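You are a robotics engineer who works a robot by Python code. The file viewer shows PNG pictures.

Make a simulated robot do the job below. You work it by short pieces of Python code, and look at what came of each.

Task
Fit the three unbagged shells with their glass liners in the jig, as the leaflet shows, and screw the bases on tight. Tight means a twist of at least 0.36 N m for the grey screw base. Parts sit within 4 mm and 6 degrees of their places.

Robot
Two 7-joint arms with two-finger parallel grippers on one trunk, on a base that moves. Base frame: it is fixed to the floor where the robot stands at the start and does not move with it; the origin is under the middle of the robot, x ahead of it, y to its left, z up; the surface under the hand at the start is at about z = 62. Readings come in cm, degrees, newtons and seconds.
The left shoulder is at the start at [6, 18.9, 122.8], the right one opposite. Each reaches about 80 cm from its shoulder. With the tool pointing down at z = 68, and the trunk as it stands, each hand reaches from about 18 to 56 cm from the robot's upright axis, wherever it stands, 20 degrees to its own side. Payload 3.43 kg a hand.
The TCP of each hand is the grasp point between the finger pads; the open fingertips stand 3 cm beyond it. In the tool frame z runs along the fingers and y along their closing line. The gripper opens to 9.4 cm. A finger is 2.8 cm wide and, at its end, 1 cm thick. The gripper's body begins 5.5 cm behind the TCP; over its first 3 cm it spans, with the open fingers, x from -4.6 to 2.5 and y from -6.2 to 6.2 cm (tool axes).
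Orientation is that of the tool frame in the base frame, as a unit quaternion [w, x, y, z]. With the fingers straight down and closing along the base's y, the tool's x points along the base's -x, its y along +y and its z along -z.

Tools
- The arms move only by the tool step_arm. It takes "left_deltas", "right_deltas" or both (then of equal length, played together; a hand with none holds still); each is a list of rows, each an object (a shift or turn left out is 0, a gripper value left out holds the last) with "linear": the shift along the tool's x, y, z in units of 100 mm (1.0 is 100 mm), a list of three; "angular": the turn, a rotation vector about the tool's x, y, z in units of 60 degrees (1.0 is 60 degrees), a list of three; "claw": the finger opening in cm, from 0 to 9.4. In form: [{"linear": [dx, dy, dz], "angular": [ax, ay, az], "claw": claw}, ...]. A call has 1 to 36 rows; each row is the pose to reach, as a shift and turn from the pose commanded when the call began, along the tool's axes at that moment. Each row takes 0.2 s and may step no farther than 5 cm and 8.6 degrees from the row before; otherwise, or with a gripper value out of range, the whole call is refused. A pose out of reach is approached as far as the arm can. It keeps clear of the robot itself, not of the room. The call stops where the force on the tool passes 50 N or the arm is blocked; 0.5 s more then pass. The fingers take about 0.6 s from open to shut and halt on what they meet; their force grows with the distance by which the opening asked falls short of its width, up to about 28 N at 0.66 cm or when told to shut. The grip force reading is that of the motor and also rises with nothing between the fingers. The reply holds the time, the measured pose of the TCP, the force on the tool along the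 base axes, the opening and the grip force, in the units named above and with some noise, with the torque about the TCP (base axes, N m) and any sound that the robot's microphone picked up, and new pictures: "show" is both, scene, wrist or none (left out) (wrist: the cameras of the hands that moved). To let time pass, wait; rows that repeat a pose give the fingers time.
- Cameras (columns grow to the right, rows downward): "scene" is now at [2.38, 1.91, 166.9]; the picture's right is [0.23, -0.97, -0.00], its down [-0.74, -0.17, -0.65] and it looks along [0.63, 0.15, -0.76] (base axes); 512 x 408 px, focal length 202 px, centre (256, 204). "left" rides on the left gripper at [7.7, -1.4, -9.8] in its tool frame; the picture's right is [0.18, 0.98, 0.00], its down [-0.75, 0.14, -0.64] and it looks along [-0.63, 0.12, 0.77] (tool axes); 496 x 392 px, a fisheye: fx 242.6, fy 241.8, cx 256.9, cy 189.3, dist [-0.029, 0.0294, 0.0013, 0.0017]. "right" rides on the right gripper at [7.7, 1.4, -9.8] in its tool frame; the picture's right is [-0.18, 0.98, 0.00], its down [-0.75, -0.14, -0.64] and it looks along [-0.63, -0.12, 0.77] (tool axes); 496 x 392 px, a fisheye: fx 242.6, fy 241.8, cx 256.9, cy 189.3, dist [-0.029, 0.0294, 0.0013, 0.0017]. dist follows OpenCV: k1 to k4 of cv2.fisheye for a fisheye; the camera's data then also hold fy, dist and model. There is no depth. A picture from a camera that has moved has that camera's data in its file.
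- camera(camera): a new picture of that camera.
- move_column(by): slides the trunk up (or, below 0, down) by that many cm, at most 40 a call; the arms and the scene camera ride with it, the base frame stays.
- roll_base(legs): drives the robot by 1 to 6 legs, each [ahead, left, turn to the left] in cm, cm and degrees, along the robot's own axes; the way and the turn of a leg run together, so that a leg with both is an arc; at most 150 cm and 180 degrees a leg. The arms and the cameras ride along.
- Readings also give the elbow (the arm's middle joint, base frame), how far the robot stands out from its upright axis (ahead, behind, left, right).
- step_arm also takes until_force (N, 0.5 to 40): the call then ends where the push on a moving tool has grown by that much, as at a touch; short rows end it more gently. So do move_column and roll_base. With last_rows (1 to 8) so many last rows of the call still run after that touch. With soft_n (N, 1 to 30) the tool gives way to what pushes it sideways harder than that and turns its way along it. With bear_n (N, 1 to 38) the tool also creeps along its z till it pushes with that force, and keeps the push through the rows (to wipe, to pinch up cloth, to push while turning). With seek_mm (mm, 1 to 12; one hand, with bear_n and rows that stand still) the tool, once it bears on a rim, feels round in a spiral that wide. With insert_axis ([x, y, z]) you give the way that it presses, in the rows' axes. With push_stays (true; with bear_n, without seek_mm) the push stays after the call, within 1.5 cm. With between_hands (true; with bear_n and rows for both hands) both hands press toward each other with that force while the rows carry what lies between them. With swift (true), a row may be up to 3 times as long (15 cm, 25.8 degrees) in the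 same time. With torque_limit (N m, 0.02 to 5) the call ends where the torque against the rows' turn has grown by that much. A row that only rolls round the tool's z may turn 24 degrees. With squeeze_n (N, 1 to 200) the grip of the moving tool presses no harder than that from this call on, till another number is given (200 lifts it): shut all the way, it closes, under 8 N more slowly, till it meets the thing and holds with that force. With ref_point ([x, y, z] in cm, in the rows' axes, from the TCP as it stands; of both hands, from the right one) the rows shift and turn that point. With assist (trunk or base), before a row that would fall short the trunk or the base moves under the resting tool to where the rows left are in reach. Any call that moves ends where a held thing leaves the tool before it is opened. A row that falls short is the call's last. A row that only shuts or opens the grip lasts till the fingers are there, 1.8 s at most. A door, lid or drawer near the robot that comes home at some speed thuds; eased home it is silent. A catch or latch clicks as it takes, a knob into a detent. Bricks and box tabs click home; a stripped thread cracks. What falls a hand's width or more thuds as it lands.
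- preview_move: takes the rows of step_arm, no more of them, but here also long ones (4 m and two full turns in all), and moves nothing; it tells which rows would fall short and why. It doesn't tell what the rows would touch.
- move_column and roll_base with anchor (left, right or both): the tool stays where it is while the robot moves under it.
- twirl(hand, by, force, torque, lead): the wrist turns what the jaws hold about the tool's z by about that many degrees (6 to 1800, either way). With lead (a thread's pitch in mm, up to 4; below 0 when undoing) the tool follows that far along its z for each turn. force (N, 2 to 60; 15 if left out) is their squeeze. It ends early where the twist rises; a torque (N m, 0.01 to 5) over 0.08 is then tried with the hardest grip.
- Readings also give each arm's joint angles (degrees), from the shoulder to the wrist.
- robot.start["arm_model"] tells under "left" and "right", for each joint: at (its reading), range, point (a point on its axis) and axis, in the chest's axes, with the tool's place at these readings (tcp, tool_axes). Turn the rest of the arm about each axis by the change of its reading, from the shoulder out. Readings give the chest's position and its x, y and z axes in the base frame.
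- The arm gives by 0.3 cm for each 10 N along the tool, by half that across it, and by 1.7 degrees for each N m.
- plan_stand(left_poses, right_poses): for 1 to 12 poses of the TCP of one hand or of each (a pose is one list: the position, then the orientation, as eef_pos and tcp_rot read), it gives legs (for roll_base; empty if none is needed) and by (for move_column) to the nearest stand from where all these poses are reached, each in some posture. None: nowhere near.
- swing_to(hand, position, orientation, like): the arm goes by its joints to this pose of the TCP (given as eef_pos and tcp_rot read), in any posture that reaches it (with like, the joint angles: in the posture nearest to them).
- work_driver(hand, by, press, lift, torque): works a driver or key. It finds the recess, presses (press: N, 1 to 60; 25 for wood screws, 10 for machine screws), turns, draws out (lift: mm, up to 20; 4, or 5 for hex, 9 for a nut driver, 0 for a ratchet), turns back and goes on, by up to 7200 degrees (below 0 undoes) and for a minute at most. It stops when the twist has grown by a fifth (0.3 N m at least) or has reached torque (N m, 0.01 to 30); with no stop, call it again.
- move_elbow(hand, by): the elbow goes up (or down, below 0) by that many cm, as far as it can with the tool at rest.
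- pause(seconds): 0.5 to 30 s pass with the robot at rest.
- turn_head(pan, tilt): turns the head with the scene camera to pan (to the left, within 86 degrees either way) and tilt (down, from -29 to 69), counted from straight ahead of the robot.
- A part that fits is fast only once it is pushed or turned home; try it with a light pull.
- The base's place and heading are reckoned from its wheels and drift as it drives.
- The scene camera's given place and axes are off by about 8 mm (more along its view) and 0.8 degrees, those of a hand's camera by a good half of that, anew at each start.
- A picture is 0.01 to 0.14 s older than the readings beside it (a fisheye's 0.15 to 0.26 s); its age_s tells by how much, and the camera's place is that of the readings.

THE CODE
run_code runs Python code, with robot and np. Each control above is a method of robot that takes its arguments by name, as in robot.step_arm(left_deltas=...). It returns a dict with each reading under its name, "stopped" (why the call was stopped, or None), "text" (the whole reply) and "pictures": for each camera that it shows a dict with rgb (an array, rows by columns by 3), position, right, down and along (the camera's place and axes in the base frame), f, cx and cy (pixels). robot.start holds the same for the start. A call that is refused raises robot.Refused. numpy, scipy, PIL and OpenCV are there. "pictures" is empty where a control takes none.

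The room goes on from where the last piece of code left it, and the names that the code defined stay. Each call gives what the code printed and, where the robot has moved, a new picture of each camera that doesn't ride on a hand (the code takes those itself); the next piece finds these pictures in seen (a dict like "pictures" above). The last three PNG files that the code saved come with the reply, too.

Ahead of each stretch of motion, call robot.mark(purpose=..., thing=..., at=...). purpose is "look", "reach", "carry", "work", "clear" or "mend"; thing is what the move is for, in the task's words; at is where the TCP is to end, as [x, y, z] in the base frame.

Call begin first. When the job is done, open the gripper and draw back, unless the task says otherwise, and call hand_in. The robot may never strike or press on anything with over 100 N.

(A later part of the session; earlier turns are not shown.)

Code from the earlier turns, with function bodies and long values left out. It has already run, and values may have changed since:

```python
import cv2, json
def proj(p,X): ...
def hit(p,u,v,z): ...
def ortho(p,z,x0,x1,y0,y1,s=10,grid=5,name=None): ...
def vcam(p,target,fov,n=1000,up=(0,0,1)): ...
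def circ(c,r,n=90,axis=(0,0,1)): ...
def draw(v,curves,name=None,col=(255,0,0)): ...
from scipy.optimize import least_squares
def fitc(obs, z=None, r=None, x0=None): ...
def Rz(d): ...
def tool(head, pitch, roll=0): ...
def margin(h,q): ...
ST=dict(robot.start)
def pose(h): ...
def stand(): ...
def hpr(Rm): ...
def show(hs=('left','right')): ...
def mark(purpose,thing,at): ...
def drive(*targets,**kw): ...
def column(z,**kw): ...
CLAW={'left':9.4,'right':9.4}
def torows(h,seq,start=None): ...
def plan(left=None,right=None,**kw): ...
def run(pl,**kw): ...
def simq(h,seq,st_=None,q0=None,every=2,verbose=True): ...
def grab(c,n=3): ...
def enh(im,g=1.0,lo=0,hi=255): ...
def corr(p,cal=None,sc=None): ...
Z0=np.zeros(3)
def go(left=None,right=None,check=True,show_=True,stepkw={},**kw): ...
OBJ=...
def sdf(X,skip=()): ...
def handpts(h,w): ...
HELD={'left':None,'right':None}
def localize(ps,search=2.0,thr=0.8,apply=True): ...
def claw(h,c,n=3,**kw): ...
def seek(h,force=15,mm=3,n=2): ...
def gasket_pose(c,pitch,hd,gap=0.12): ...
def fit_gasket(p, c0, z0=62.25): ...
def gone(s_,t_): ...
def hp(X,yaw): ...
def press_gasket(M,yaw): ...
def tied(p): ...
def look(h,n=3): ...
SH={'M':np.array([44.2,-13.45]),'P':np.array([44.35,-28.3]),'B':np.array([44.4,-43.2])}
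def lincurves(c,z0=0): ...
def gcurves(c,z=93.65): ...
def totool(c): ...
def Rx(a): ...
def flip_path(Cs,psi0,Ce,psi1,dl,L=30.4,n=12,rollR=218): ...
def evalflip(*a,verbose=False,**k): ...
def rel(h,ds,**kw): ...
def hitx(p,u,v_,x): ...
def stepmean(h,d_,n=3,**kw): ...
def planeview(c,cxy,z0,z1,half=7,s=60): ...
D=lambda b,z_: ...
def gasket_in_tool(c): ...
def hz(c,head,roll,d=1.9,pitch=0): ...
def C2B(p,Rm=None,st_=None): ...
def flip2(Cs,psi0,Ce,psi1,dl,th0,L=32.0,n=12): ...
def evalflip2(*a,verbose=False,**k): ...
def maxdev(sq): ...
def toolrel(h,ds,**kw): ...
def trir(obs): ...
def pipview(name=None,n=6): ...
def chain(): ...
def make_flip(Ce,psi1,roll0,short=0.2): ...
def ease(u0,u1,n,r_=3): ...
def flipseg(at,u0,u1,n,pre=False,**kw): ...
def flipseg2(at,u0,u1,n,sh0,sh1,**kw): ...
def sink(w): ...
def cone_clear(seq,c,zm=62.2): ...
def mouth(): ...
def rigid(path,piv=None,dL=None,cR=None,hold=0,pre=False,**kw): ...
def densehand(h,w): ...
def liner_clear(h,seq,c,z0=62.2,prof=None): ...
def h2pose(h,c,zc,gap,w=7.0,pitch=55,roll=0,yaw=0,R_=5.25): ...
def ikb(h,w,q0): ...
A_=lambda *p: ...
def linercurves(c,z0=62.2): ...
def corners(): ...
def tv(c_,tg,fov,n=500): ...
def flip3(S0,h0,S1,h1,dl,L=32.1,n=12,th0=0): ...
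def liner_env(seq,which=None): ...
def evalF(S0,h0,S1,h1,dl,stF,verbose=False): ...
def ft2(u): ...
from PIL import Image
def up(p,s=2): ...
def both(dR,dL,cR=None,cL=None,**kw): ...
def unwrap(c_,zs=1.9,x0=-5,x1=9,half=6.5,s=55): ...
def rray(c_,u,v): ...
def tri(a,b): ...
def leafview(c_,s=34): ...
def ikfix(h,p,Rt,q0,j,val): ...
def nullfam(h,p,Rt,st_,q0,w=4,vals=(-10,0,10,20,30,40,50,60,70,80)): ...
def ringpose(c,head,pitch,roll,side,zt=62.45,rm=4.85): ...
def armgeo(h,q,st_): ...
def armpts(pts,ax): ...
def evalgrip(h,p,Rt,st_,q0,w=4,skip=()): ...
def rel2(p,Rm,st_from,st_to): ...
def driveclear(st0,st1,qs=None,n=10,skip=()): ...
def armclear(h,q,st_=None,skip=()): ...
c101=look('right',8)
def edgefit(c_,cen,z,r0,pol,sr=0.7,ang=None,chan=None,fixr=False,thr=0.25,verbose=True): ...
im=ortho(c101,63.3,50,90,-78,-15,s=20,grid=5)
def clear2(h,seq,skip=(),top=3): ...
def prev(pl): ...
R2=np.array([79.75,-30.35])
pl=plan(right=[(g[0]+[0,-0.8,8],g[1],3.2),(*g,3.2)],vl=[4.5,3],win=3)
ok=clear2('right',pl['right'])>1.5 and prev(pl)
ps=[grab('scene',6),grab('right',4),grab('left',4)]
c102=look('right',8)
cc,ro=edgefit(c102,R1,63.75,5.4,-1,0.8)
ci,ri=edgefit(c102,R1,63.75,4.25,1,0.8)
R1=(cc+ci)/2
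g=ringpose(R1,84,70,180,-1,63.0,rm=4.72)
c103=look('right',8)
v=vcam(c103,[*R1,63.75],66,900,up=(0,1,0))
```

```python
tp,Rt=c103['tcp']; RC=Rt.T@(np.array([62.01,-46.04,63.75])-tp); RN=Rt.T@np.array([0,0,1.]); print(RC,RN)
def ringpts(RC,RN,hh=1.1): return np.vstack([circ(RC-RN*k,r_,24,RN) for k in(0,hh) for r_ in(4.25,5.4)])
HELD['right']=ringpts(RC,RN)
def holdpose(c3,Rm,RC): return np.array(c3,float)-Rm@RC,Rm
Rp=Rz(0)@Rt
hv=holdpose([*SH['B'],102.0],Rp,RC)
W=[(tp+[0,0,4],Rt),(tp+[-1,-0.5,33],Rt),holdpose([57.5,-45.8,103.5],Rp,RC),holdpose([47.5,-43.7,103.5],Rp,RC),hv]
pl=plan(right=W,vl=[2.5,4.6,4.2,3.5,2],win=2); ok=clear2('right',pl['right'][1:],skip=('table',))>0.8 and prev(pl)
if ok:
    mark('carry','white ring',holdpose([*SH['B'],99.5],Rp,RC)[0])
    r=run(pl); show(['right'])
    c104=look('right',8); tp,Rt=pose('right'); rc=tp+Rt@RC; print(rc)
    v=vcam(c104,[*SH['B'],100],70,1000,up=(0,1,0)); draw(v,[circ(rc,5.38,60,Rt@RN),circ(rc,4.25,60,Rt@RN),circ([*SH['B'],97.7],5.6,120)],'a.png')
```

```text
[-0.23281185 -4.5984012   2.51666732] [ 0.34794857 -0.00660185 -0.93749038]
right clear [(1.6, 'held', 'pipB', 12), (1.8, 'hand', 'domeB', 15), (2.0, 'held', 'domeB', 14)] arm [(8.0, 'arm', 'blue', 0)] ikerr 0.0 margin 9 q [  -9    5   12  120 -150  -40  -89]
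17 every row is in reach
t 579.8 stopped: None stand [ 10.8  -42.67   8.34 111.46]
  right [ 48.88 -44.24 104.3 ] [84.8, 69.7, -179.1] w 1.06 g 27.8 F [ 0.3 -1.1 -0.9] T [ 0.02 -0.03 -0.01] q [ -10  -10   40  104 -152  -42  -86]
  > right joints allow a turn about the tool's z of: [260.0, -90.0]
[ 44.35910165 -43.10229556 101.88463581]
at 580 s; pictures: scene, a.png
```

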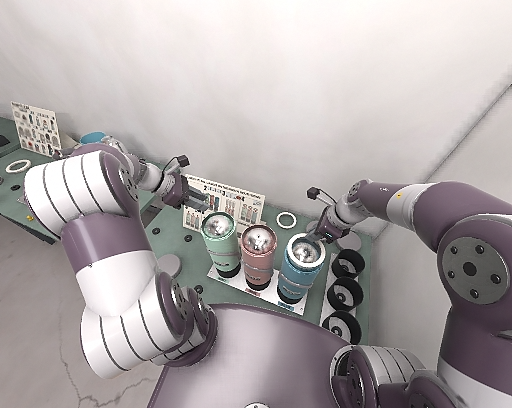

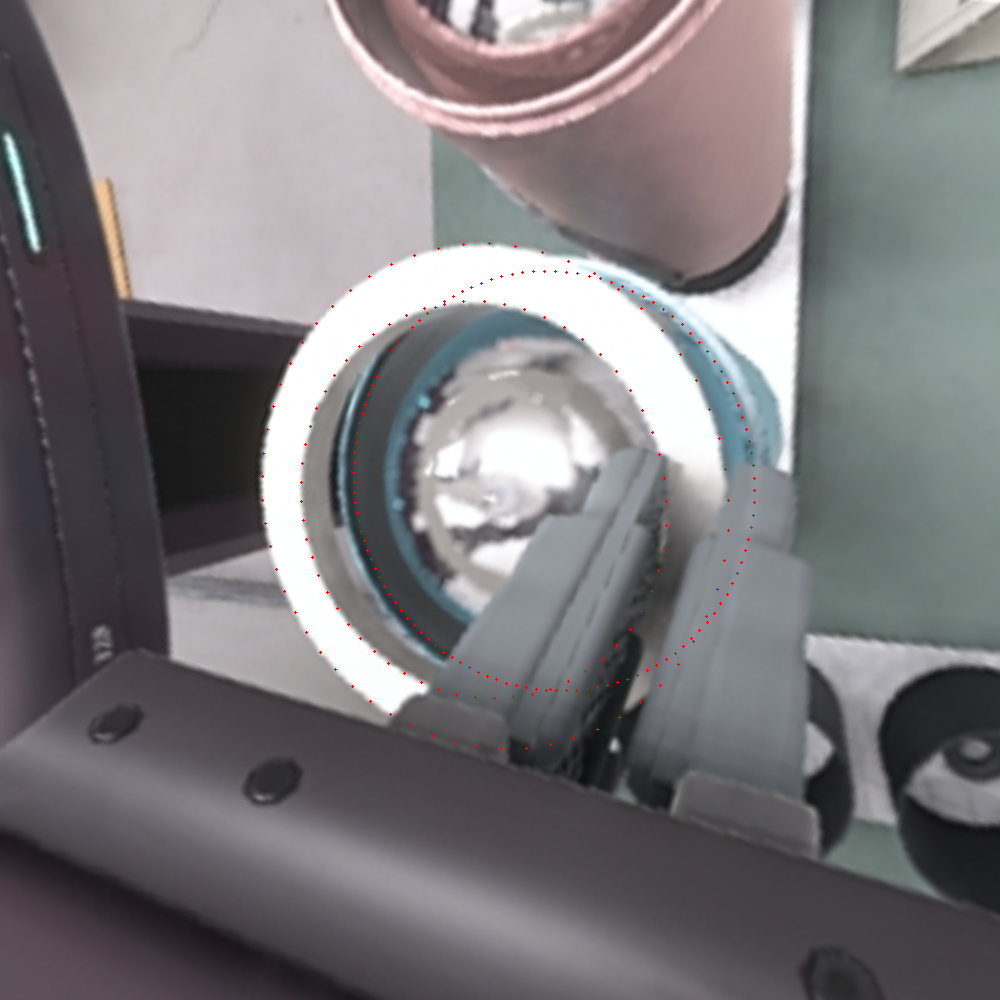

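```python
print('ring thickness'); 
for zz in (62.9,62.7,62.5,62.3): print(zz,end=' '); edgefit(c103,(62.01,-46.04),zz,4.25,-1,0.45,ang=np.arange(130,240,3))
v=vcam(c104,[*SH['B'],98.5],44,1100,up=(0,1,0)); v['rgb']=enh(v['rgb'],1.0); draw(v,[],'a.png')
sD=corr(grab('scene',8),sc=Z0); cl_=look('left',8)
a_=draw(vcam(sD,[44.3,-36,98],36,800),[circ([*SH[k_],97.7],5.7,60) for k_ in 'PB']); b_=draw(vcam(cl_,[44.3,-21,98],90,800,up=(1,0,0)),[circ([*SH[k_],97.7],5.7,60) for k_ in 'MPB'])
Image.fromarray(np.hstack([a_,b_])).save('b.png'); print(c104['position'])
```

```text
ring thickness
62.9 c [ 62.26 -46.11] r 3.81 inl 28 / 37
62.7 c [ 62.01 -46.21] r 3.68 inl 31 / 37
62.5 c [ 62.02 -46.25] r 3.82 inl 29 / 37
62.3 c [ 61.99 -46.26] r 3.92 inl 27 / 37
[ 50.70107562 -40.82427423 115.55116254]
at 580 s; pictures: a.png, b.png
```

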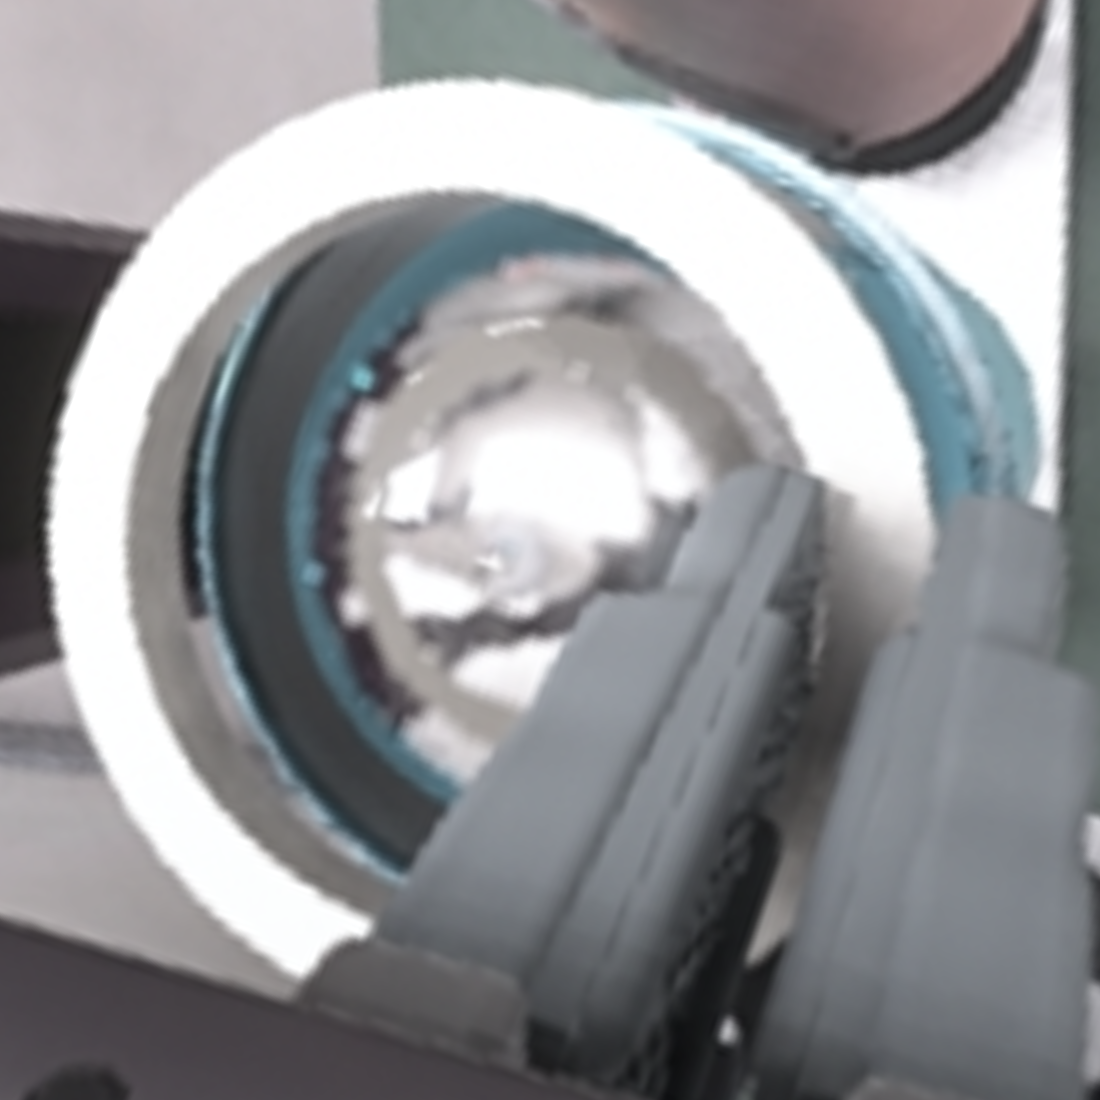

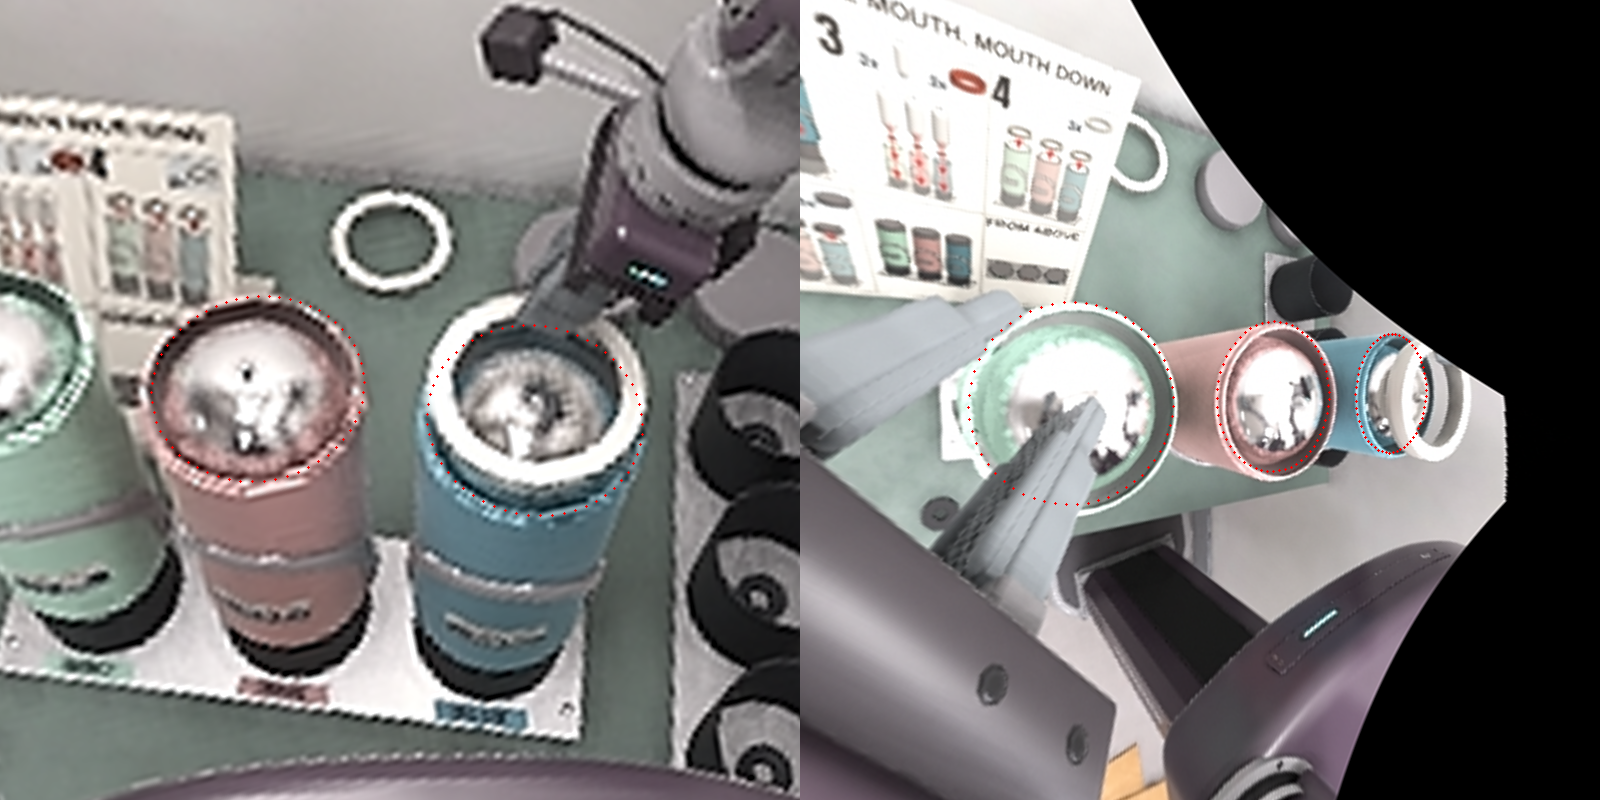

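```python
rimp=[(268,296),(232,360),(210,440),(205,530),(218,630),(255,730),(305,802),(390,868),(690,138),(760,170),(830,218),(905,300),(955,385)]
for zz in (97.4,97.7,98.0,98.3): print(zz,fitc([(v,rimp)],z=zz))
print('pip tip',[hit(v,492,565,zz).round(2) for zz in(100.2,100.5,100.8)],'pip base',hit(v,512,560,99.6).round(2))
tp,Rt=pose('right'); rc=tp+Rt@RC
bp=[(232,335),(200,410),(183,490),(184,570),(203,660),(250,755)]
for hh in (1.0,1.2,1.4,1.6): print(hh,[round(float(np.linalg.norm(hit(v,*p_,rc[2]-hh)[:2]-rc[:2])),2) for p_ in bp])
# rim height by triangulation of the pink rim from both hand cameras
vP=vcam(c104,[*SH['P'],98],44,900,up=(0,1,0)); vL=vcam(cl_,[*SH['P'],98],30,900,up=(1,0,0))
Image.fromarray(np.hstack([draw(vP,[circ([*SH['P'],97.7],5.7,40)]),draw(vL,[circ([*SH['P'],97.7],5.7,40)])])).save('a.png')
```

```text
97.4 (array([ 44.05, -43.32,  97.4 ,   5.89]), np.float64(0.04))
97.7 (array([ 44.16, -43.28,  97.7 ,   5.79]), np.float64(0.039))
98.0 (array([ 44.27, -43.24,  98.  ,   5.7 ]), np.float64(0.039))
98.3 (array([ 44.38, -43.19,  98.3 ,   5.6 ]), np.float64(0.038))
pip tip [array([ 44.27, -43.19, 100.2 ]), array([ 44.4 , -43.14, 100.5 ]), array([ 44.52, -43.1 , 100.8 ])] pip base [ 44.3 -43.2  99.6]
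1.0 [4.27, 4.19, 4.16, 4.12, 4.12, 4.14]
1.2 [4.37, 4.31, 4.29, 4.26, 4.27, 4.28]
1.4 [4.48, 4.44, 4.43, 4.41, 4.42, 4.43]
1.6 [4.59, 4.56, 4.56, 4.55, 4.57, 4.57]
at 580 s; pictures: a.png
```

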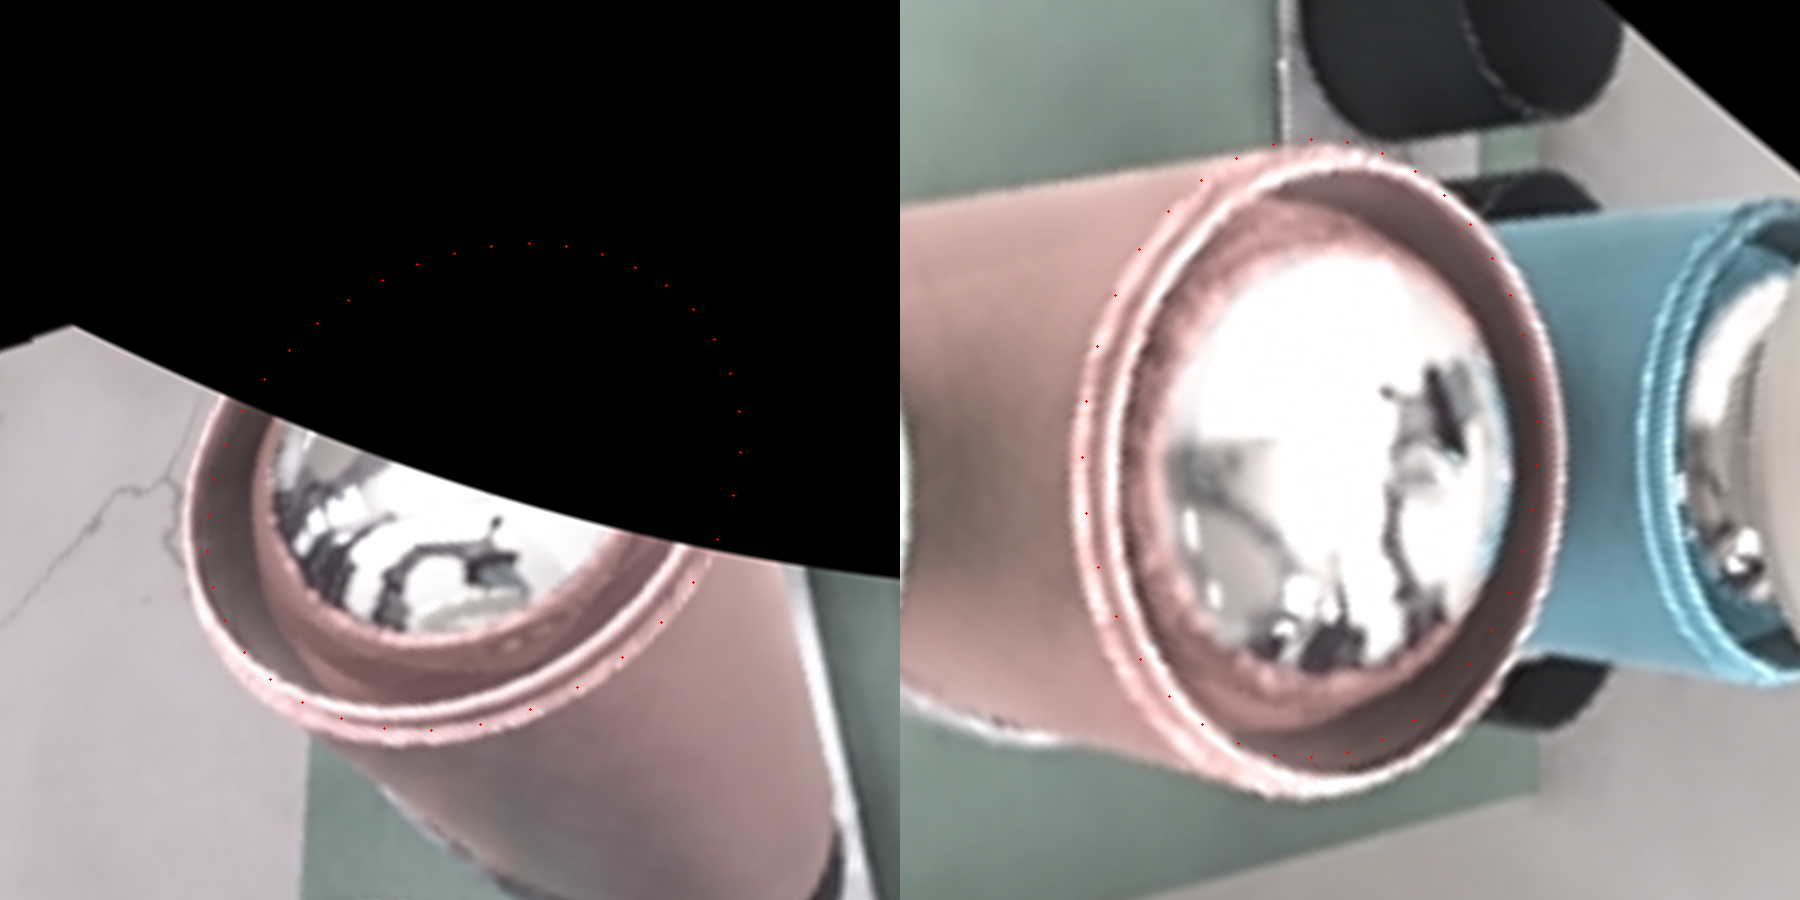

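```python
ZO=0.45
tp,Rt=pose('right'); rc=tp+Rt@RC; d_=np.array([44.42,-43.17,100.0])-rc; print(d_)
r=rel('right',[(d_[0],d_[1],d_[2]*u) for u in (0.3,0.6,0.8,0.92,1.0)],until_force=2)
tp,Rt=pose('right'); print(tp+Rt@RC)
mark('clear','white ring',tp+[0,0,4])
r=rel('right',[(0,0,0.0,1.7),(0,0,0.1),(0,0,0.6),(0.1,0,1.8),(0.3,0,3.3),(0.4,0,4.0)]); HELD['right']=None
c105=look('right',8); cl_=look('left',8)
v=vcam(c105,[*SH['B'],98.5],50,900,up=(0,1,0)); vL=vcam(cl_,[*SH['B'],98.5],20,900,up=(0,0,1))
Image.fromarray(np.hstack([v['rgb'],vL['rgb']])).save('a.png')
```

```text
[ 0.06089835 -0.06770444 -1.88463581]
t 581.3 stopped: None stand [ 10.68 -42.69   8.34 111.87]
  right [ 48.92 -44.13 102.41] [84.3, 69.8, -179.5] w 1.06 g 27.9 F [ 0.4  0.2 -0.1] T [ 0.01 -0.04 -0.02] q [ -10   -8   40  105 -149  -38  -89]
  > right joints allow a turn about the tool's z of: [260.0, -80.0]
[ 44.41081591 -42.9903086   99.98168269]
t 583.1 stopped: None stand [ 10.71 -42.76   8.34 112.27]
  right [ 49.22 -44.1  106.56] [84.6, 69.8, -179.3] w 1.7 g 0.1 F [-0.1 -0.8  0. ] T [ 0.03  0.02 -0.02] q [  -9   -8   35  104 -153  -44  -84]
  > right joints allow a turn about the tool's z of: [260.0, -90.0]
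at 583 s; pictures: scene, a.png
```

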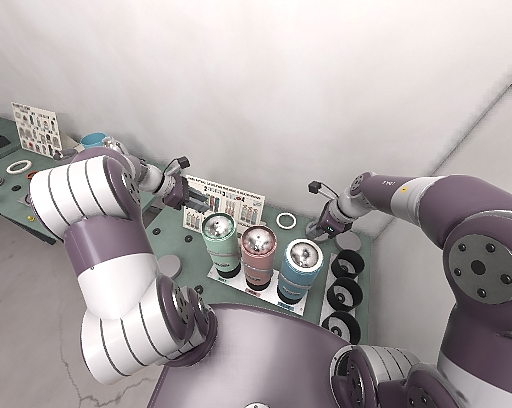

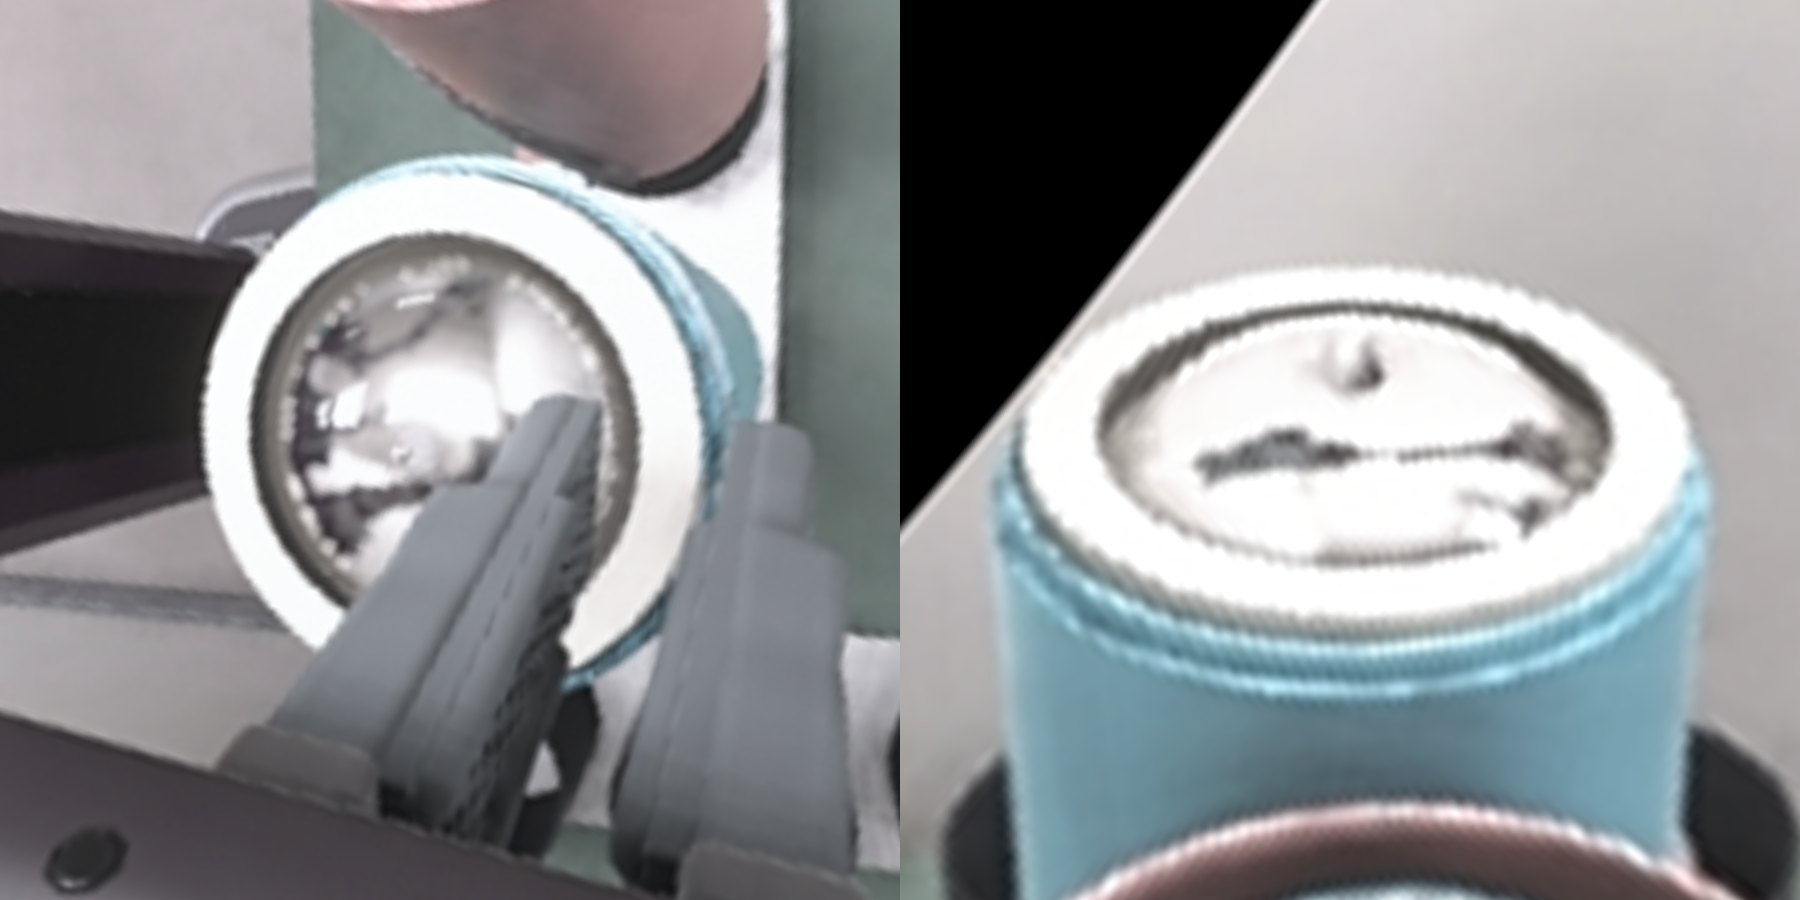

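```python
def circfit(views,c0,n0,circles,sr=0.6,free_r=False,verbose=True,offs=False):
    """views: pictures; circles: [(radius, height along normal, polarity, angles or None)]; 5-dof pose from edges"""
    x=np.r_[c0,n0[0]/n0[2],n0[1]/n0[2],np.zeros(2*(len(views)-1) if offs else 0)]
    def frame(x):
        n=np.array([x[3],x[4],1.]); n/=np.linalg.norm(n); u=np.cross([0,1.,0],n); u/=np.linalg.norm(u); return x[:3],u,np.cross(n,u),n
    def P(x,r_,h_,th,vi):
        c,u,w_,n=frame(x); o=np.r_[x[3+2*vi:5+2*vi],0] if offs and vi>0 else 0
        return c+o+h_*n+r_*(np.cos(th)[:,None]*u+np.sin(th)[:,None]*w_)
    for it_ in range(4):
        obs=[]
        for vi,c_ in enumerate(views):
            g_=np.asarray(c_['rgb'],np.float32).min(2)
            for r_,h_,pol,ang in circles:
                th=np.radians(np.arange(0,360,5.) if ang is None else np.array(ang,float))
                uv=proj(c_,P(x,r_,h_,th,vi)); tg=proj(c_,P(x,r_,h_,th+0.01,vi))-uv; nn=np.stack([tg[:,1],-tg[:,0]],1); nn/=np.linalg.norm(nn,axis=1)[:,None]
                ou=proj(c_,P(x,r_+1,h_,th,vi))-uv; sc=(ou*nn).sum(1); nn*=np.sign(sc)[:,None]; sc=np.abs(sc)
                ds=np.linspace(-1,1,61); L=np.maximum(sr*sc,1.5); Q=(uv[:,None,:]+nn[:,None,:]*(ds[None,:,None]*L[:,None,None])).astype(np.float32)
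                I_=cv2.remap(g_,Q[...,0],Q[...,1],cv2.INTER_CUBIC); D=pol*np.gradient(cv2.GaussianBlur(I_,(0,0),sigmaX=2,sigmaY=0.01),axis=1)/L[:,None]
                k=D[:,2:-2].argmax(1)+2; a=D[np.arange(len(th)),k]; ok=(a>0.3*np.percentile(a,80))&(I_.max(1)>0)
                obs.append((vi,r_,h_,th[ok],Q[np.arange(len(th)),k][ok].astype(float),nn[ok]))
        def res(x): return np.concatenate([((proj(views[vi],P(x,r_,h_,th,vi))-q)*nn).sum(1) for vi,r_,h_,th,q,nn in obs]+[x[5:]*3])
        s=least_squares(res,x,loss='cauchy',f_scale=0.4); x=s.x; sr=max(0.25,sr*0.6)
    c,u,w_,n=frame(x)
    if verbose: print('centre',c.round(2),'tilt s,t deg',np.degrees(n[:2]).round(1),'offs',x[5:].round(2),'inl',int((np.abs(s.fun)<0.6).sum()),'/',len(s.fun))
    return c,n
RING=[(5.38,0,-1,None),(4.25,0,1,None)]
c1_,n1_=circfit([c105],[44.4,-43.2,98.8],[0,0,1],RING)
c2_,n2_=circfit([cl_],[44.1,-43.2,98.8],[0,0,1],RING)
c3_,n3_=circfit([c105,cl_],c1_,n1_,RING,offs=True)
Image.fromarray(np.hstack([draw(v,[circ(c1_,5.38,50,n1_),circ(c1_,4.25,50,n1_)]),draw(vL,[circ(c2_,5.38,50,n2_),circ(c2_,4.25,50,n2_)])])).save('a.png')
```

```text
centre [ 44.29 -42.97  99.39] tilt s,t deg [ 0.  -0.3] offs [] inl 111 / 118
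centre [ 44.33 -42.73  99.28] tilt s,t deg [-0.5  0.5] offs [] inl 131 / 142
centre [ 44.29 -42.96  99.4 ] tilt s,t deg [-0.3  0.1] offs [0.05 0.42] inl 238 / 262
at 583 s; pictures: a.png
```

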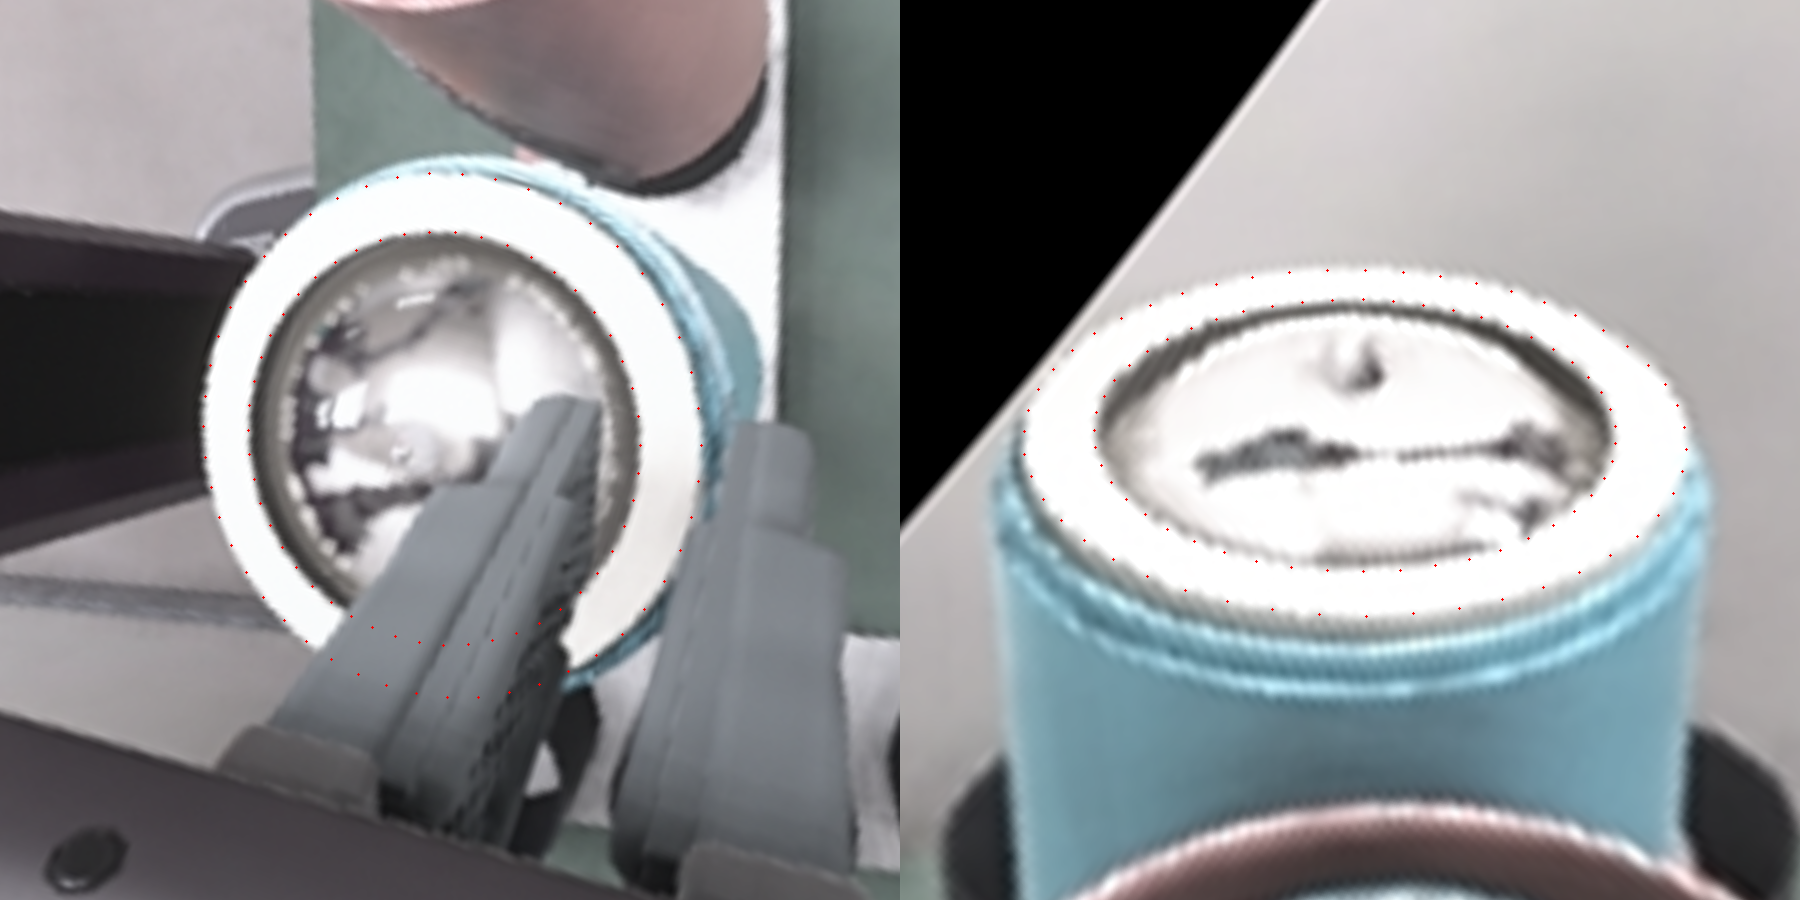

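```python
for k_,nm in zip('MPB',('mint','pink','blue')): OBJ[nm]=(*SH[k_],6.0,69,98.9)
R2=np.array([80.0,-30.6])
for cz in (108,110,112): print(cz,evalgrip('right',*ringpose(R2,88,52,180,1,63.0),(17,-43,27,cz),[9,84,21,43,-113,-42,-130]))
A2=(17,-43,27,stand()[3]); driveclear(stand(),A2)
mark('reach','white ring',ringpose(R2,88,52,180,1,63.0)[0])
r=drive(A2[:3]); r=column(108.5); show()
ps=[grab('scene',6),grab('right',4),grab('left',4)]; print(localize(ps),stand())
tp,Rt=pose('right'); g=ringpose(R2,88,52,180,1,65.4)
```

```text
108 (array([  10,   75,   31,   44, -110,  -38, -132]), (3.8, 'base2'), (5.4, 'blue'), [(0, 4.9), (15, 5.7), (30, 5.5), (45, 4.0), (60, 1.0)])
110 (array([  10,   81,   27,   42, -110,  -38, -132]), (3.8, 'base2'), (5.6, 'blue'), [(0, 5.4), (15, 6.0), (30, 5.5), (45, 3.6)])
112 (array([  10,   87,   23,   41, -110,  -38, -132]), (3.8, 'base2'), (5.7, 'blue'), [(0, 5.7), (15, 6.0), (30, 5.1), (45, 2.5)])
left drive [(5.3, 'hand', 'pipM')] [(18.3, 'arm', 'pinkH')]
right drive [(3.6, 'hand', 'pipB')] [(7.0, 'arm', 'blue')]
t 585.8 stopped: None stand [ 17.28 -42.7   27.05 108.49]
  left [ 37.83   1.17 104.2 ] [-32.7, 50.1, 179.8] w 3.21 g 0.1 F [0.4 0.6 0.2] T [0.   0.01 0.01] q [  41  -10   52   85 -137  -68 -122]
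  right [ 54.04 -31.7  102.79] [103.3, 69.8, -179.4] w 1.7 g 0.1 F [ 0.3 -0.3  0.1] T [-0.    0.04  0.02] q [  -9   -8   35  104 -153  -44  -85]
shift [ 0.16 -0.43  0.34] n [17  9 22] med px 0.39 sd [0.02 0.08 0.07]
[ 0.15654339 -0.42752355  0.34145386] (np.float64(17.693216848617716), np.float64(-43.02834038000873), np.float64(27.39563379148148), np.float64(108.49))
at 586 s; pictures: scene
```

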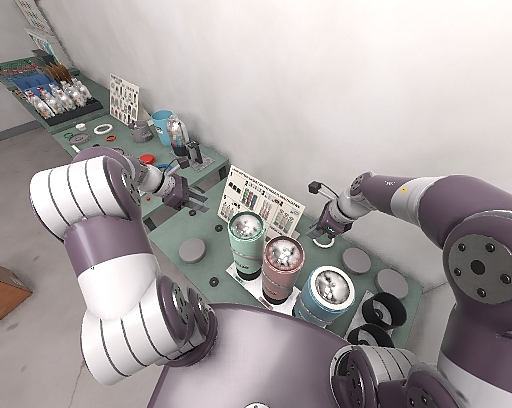

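```python
W=[(A_(63,-32.5,99),tool(98,64,180),3.2),(g[0]+[-1,-0.5,10],tool(89,53,180),3.2),(*g,3.2)]
CLAW['right']=1.7
pl=plan(right=W,vl=[4,4.5,3],win=3); ok=clear2('right',pl['right'])>1.5 and prev(pl)
if ok:
    pl1={'right':pl['right']}
    r=run(pl1); show(['right']); print(armclear('right',ST['right_joint angles']))
    c106=look('right',8); c1_,n1_=circfit([c106],[*R2,63.7],[0,0,1],RING,sr=0.9)
    cc,ro=edgefit(c106,R2,63.75,5.4,-1,0.9); ci,ri=edgefit(c106,R2,63.75,4.25,1,0.9)
    v=vcam(c106,[*R2,63.5],60,900,up=(0,1,0)); draw(v,[circ(c1_,5.38,60,n1_),circ(c1_,4.25,60,n1_)],'a.png')
```

```text
right clear [(2.8, 'hand', 'pink', 0), (3.2, 'hand', 'table', 13), (5.4, 'hand', 'base2', 13)] arm [(5.7, 'arm', 'blueH', 0)] ikerr 0.0 margin 12 q [  10   70   34   49 -108  -38 -134]
14 every row is in reach
t 589.6 stopped: None stand [ 17.72 -43.1   27.4  108.84]
  right [ 75.21 -31.41  68.37] [87.8, 52.1, 180.0] w 3.16 g 0.2 F [ 0.2 -0.4  0.4] T [-0.01 -0.03  0.02] q [  10   68   39   43 -109  -38 -132]
  > right joints allow a turn about the tool's z of: [310.0, -60.0]
[(5.9, 'blueH'), (6.4, 'blue')]
centre [ 80.07 -30.53  63.67] tilt s,t deg [0.6 0.2] offs [] inl 121 / 124
c [ 80.04 -30.53] r 5.35 inl 78 / 90
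c [ 80.04 -30.54] r 4.22 inl 75 / 90
at 590 s; pictures: scene, a.png
```

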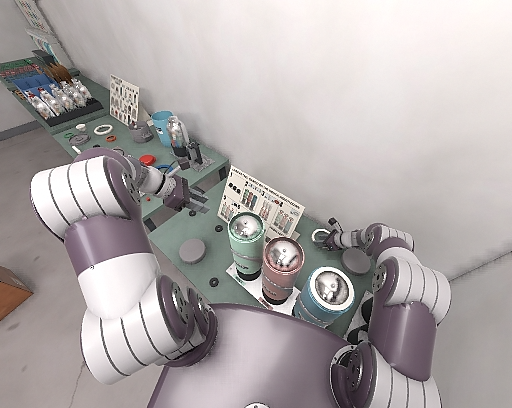

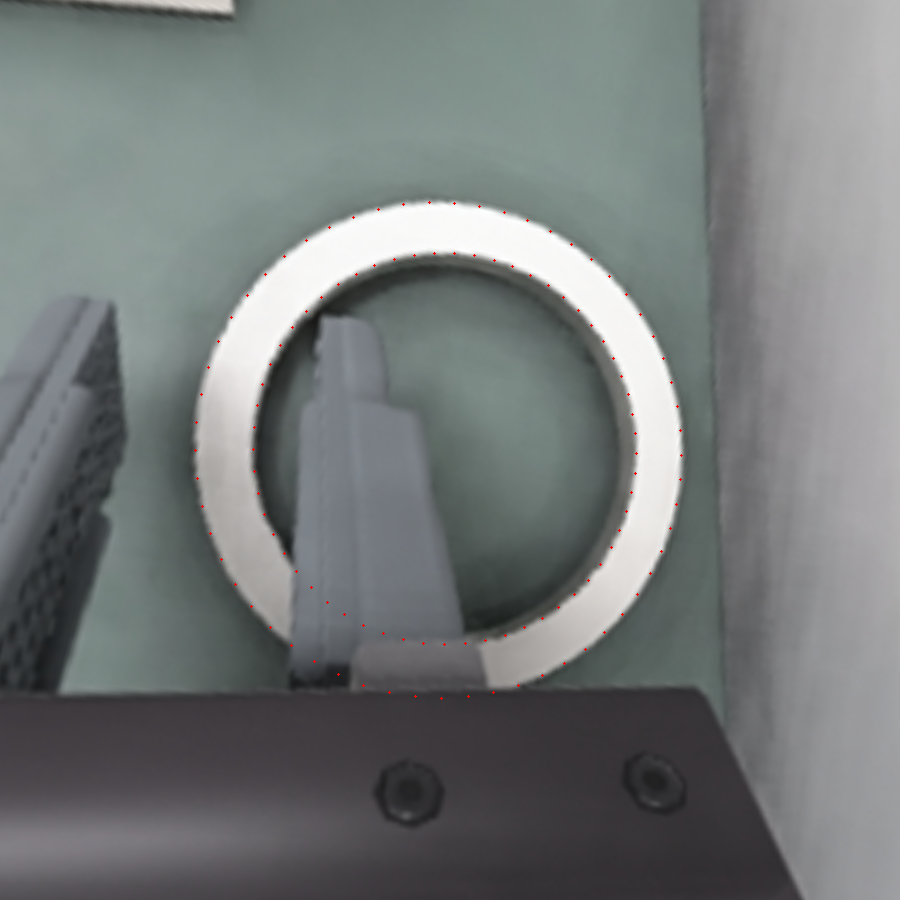

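```python
R2=c1_[:2].copy(); g=ringpose(R2-[0,0.15],88,52,180,1,62.85,rm=4.8); print(g[0])
r=go(right=[(g[0]+[0,0,1.3],g[1],2.8),(*g,2.6)],vl=[1.2,0.6],win=1,stepkw=dict(until_force=4))
r=claw('right',0.0,2)
c107=look('right',8); c1_,n1_=circfit([c107],[*R2,63.7],[0,0,1],RING,sr=0.7)
v=vcam(c107,[*R2,63.5],66,900,up=(0,1,0)); draw(v,[circ(c1_,5.38,60,n1_),circ(c1_,4.25,60,n1_)],'a.png')
```

```text
[ 75.2483453  -31.29188452  66.04517525]
t 591.3 stopped: None stand [ 17.72 -43.1   27.4  108.84]
  right [ 75.13 -31.22  66.25] [87.9, 52.1, 179.9] w 2.6 g 0.1 F [0.1 0.8 0. ] T [ 0.01 -0.01 -0.01] q [  10   74   37   40 -109  -38 -132]
  > right joints allow a turn about the tool's z of: [310.0, -60.0]
t 592.1 stopped: None stand [ 17.72 -43.1   27.4  108.84]
  right [ 75.12 -31.25  66.25] [87.9, 52.1, 179.9] w 0.99 g 28.3 F [-0.6 -0.7  0.2] T [ 0.02 -0.04 -0.01] q [  10   74   37   40 -109  -38 -132]
  > right joints allow a turn about the tool's z of: [310.0, -60.0]
centre [ 80.04 -30.57  63.77] tilt s,t deg [0.2 0.1] offs [] inl 95 / 100
at 592 s; pictures: scene, a.png
```

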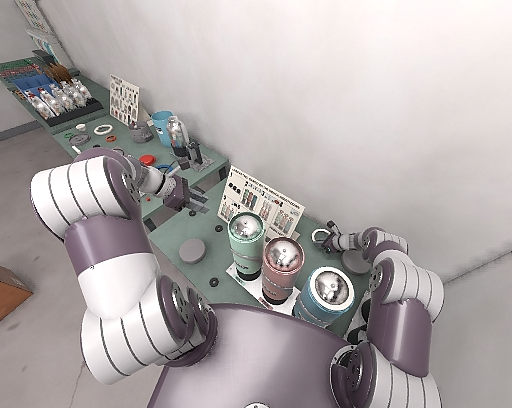

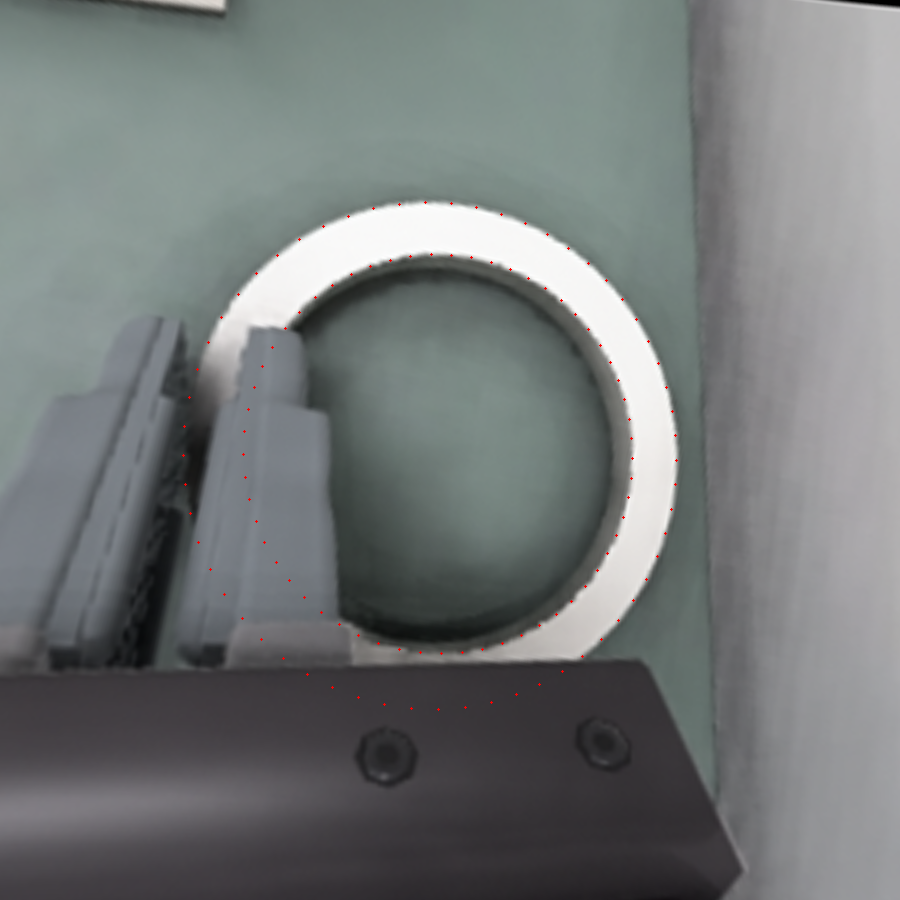

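```python
tp,Rt=c107['tcp']; RC=Rt.T@(c1_-tp); RN=Rt.T@np.array([0,0,1.]); print(RC,RN); HELD['right']=ringpts(RC,RN)
R3=np.array([79.3,29.6])
for A3 in [(10,5,0,108.8),(12,4,-8,108.8)]:
    print(A3)
    for head in (20,40,60):
        o=evalgrip('right',*holdpose([*SH['P'],100],Rz(head-88)@Rt,RC),A3,[-30,10,40,100,-120,-60,-130],skip=('domeP','pipP','pink')); print('  P',head,None if o is None else o[:3])
    for head,pitch,side in [(-35,55,-1),(-35,55,1),(-50,60,1),(-50,60,-1)]:
        o=evalgrip('left',*ringpose(R3,head,pitch,180,side,63.0),A3,[15,70,30,50,-100,-30,-130]); print('  r3',head,pitch,side,o)
    for head in (-50,-80,-110):
        for side in(1,-1):
            o=evalgrip('left',*ringpose(SH['M'],head,58,180,side,99.0),A3,[-20,20,40,70,-120,-60,-130],skip=('domeM','pipM','mint')); print('  M',head,side,None if o is None else o[:3])
```

```text
[-0.8483065   4.89779796  2.48400172] [ 0.61465945  0.0008923  -0.78879209]
(10, 5, 0, 108.8)
  P 20 (array([  45,  -11,   19,  139, -110,  -36, -125]), (1.8, 'mint'), (14.9, 'mintH'))
  P 40 (array([  52,   -3,   18,  131, -127,  -50, -133]), (3.0, 'mint'), (14.9, 'mintH'))
  P 60 (array([  53,    4,   18,  121, -140,  -61, -141]), (5.1, 'mint'), (14.9, 'mintH'))
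  r3 -35 55 -1 (array([  10,   96,    3,   39, -120,  -28,  -96]), (4.6, 'leaflet'), (7.6, 'leaflet'), [(0, 7.6), (15, 7.6), (30, 7.6)])
  r3 -35 55 1 None
  r3 -50 60 1 None
  r3 -50 60 -1 (array([  11,  115,  -13,   19, -144,  -49,  -83]), (6.0, 'leaflet'), (9.1, 'leaflet'), [(0, 9.1)])
  M -50 1 None
  M -50 -1 (array([ -61,   20,    3,  113,  -27,   13, -144]), (3.6, 'pink'), (17.6, 'mint'))
  M -80 1 (array([ -39,   23,   10,   99, -137,  -30,  -75]), (7.2, 'pink'), (17.6, 'mint'))
  M -80 -1 (array([ -51,   16,    7,  114, -132,  -20,  -71]), (6.5, 'pink'), (17.6, 'mint'))
  M -110 1 (array([ -38,   29,   18,   75, -141,  -54,  -95]), (5.9, 'pink'), (17.6, 'mint'))
  M -110 -1 (array([ -42,   16,   15,  103, -134,  -43, -102]), (7.7, 'pink'), (17.6, 'mint'))
(12, 4, -8, 108.8)
  P 20 (array([  33,  -12,   19,  141, -107,  -34, -124]), (1.8, 'mint'), (15.6, 'mintH'))
  P 40 (array([  40,   -5,   19,  133, -124,  -48, -132]), (3.0, 'mint'), (15.6, 'mintH'))
  P 60 (array([  42,    3,   18,  123, -138,  -60, -140]), (5.1, 'mint'), (15.6, 'mintH'))
  r3 -35 55 -1 (array([  21,   80,   24,   45, -103,  -26, -118]), (4.6, 'leaflet'), (7.6, 'leaflet'), [(0, 7.6), (15, 7.6), (30, 7.6), (45, 7.6)])
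  r3 -35 55 1 None
  r3 -50 60 1 None
  r3 -50 60 -1 (array([  23,   89,    9,   46, -127,  -35, -109]), (6.0, 'leaflet'), (9.1, 'leaflet'), [(0, 9.2), (15, 9.1), (30, 9.1)])
  M -50 1 None
  M -50 -1 (array([ -59,   14,    5,  121,  -44,   13, -122]), (3.6, 'pink'), (17.6, 'mint'))
  M -80 1 (array([ -33,   16,   10,  111, -130,  -26,  -81]), (7.2, 'pink'), (17.6, 'mint'))
  M -80 -1 (array([ -48,   10,    8,  124, -125,  -15,  -75]), (6.5, 'pink'), (17.6, 'mint'))
  M -110 1 (array([ -31,   22,   16,   91, -138,  -48,  -99]), (5.9, 'pink'), (17.6, 'mint'))
  M -110 -1 (array([ -37,    9,   14,  115, -129,  -38, -105]), (7.7, 'pink'), (17.6, 'mint'))
at 592 s; pictures: none, as the robot has not moved
```

```python
A3=(13,4,-10,stand()[3]); st_=stand(); tp,Rt=pose('right')
Rp=Rz(45-88)@Rt; hvA=holdpose([*SH['P'],104.3],Rp,RC); pT,RT=rel2(*hvA,A3,st_); print(pT,hpr(RT))
W=[(tp+[-0.3,0,3.5],Rt),(tp+[-4,-4,18],Rz(-1)@Rt),(A_(64,-49,101),Rz(-4)@Rt),(pT,RT)]
pl=plan(right=W,vl=[2.5,4.6,4.6,4],win=3); ok=clear2('right',pl['right'][2:])>1.0 and prev(pl)
qs={'right':simq('right',pl['right'],verbose=False)[-1][0],'left':ST['left_joint angles']}; driveclear(st_,A3,qs,n=20)
if ok:
    mark('carry','white ring',holdpose([*SH['P'],100],Rp,RC)[0])
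    r=run(pl); show(['right']); driveclear(stand(),(*A3[:3],stand()[3]),n=20)
    c108=look('right',6); tp,Rt=pose('right'); c1_,n1_=circfit([c108],tp+Rt@RC,[0,0,1],RING,sr=0.5); print(Rt.T@(c1_-tp),RC)
```

```text
[ 57.2702872  -49.91967118 106.77641023] (np.float64(82.3), np.float64(52.1), np.float64(179.9))
right clear [(2.6, 'held', 'wallB', 0), (5.0, 'held', 'table', 0), (5.4, 'hand', 'table', 0)] arm [(5.9, 'arm', 'blueH', 0)] ikerr 0.0 margin 8 q [  40   -9   17  128 -134  -58 -125]
15 every row is in reach
left drive [(6.9, 'hand', 'mint')] [(14.4, 'arm', 'mintH')]
right drive [(2.6, 'hand', 'pipP')] [(3.8, 'arm', 'blueH')]
t 595.7 stopped: None stand [ 17.73 -43.08  27.4  110.7 ]
  right [ 57.43 -49.86 106.48] [82.7, 52.0, -180.0] w 0.99 g 28.4 F [ 0.7  0.2 -0.7] T [0.04 0.01 0.  ] q [  40  -18   37  117 -134  -58 -125]
  > right joints allow a turn about the tool's z of: [300.0, -50.0]
left drive [(7.0, 'hand', 'mint')] [(14.8, 'arm', 'mintH')]
right drive [(2.5, 'hand', 'pipP')] [(4.4, 'arm', 'blue')]
centre [ 62.38 -49.65 103.99] tilt s,t deg [ 0.1 -0.2] offs [] inl 90 / 101
[-0.87225769  4.88454993  2.47751431] [-0.8483065   4.89779796  2.48400172]
at 596 s; pictures: scene
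```

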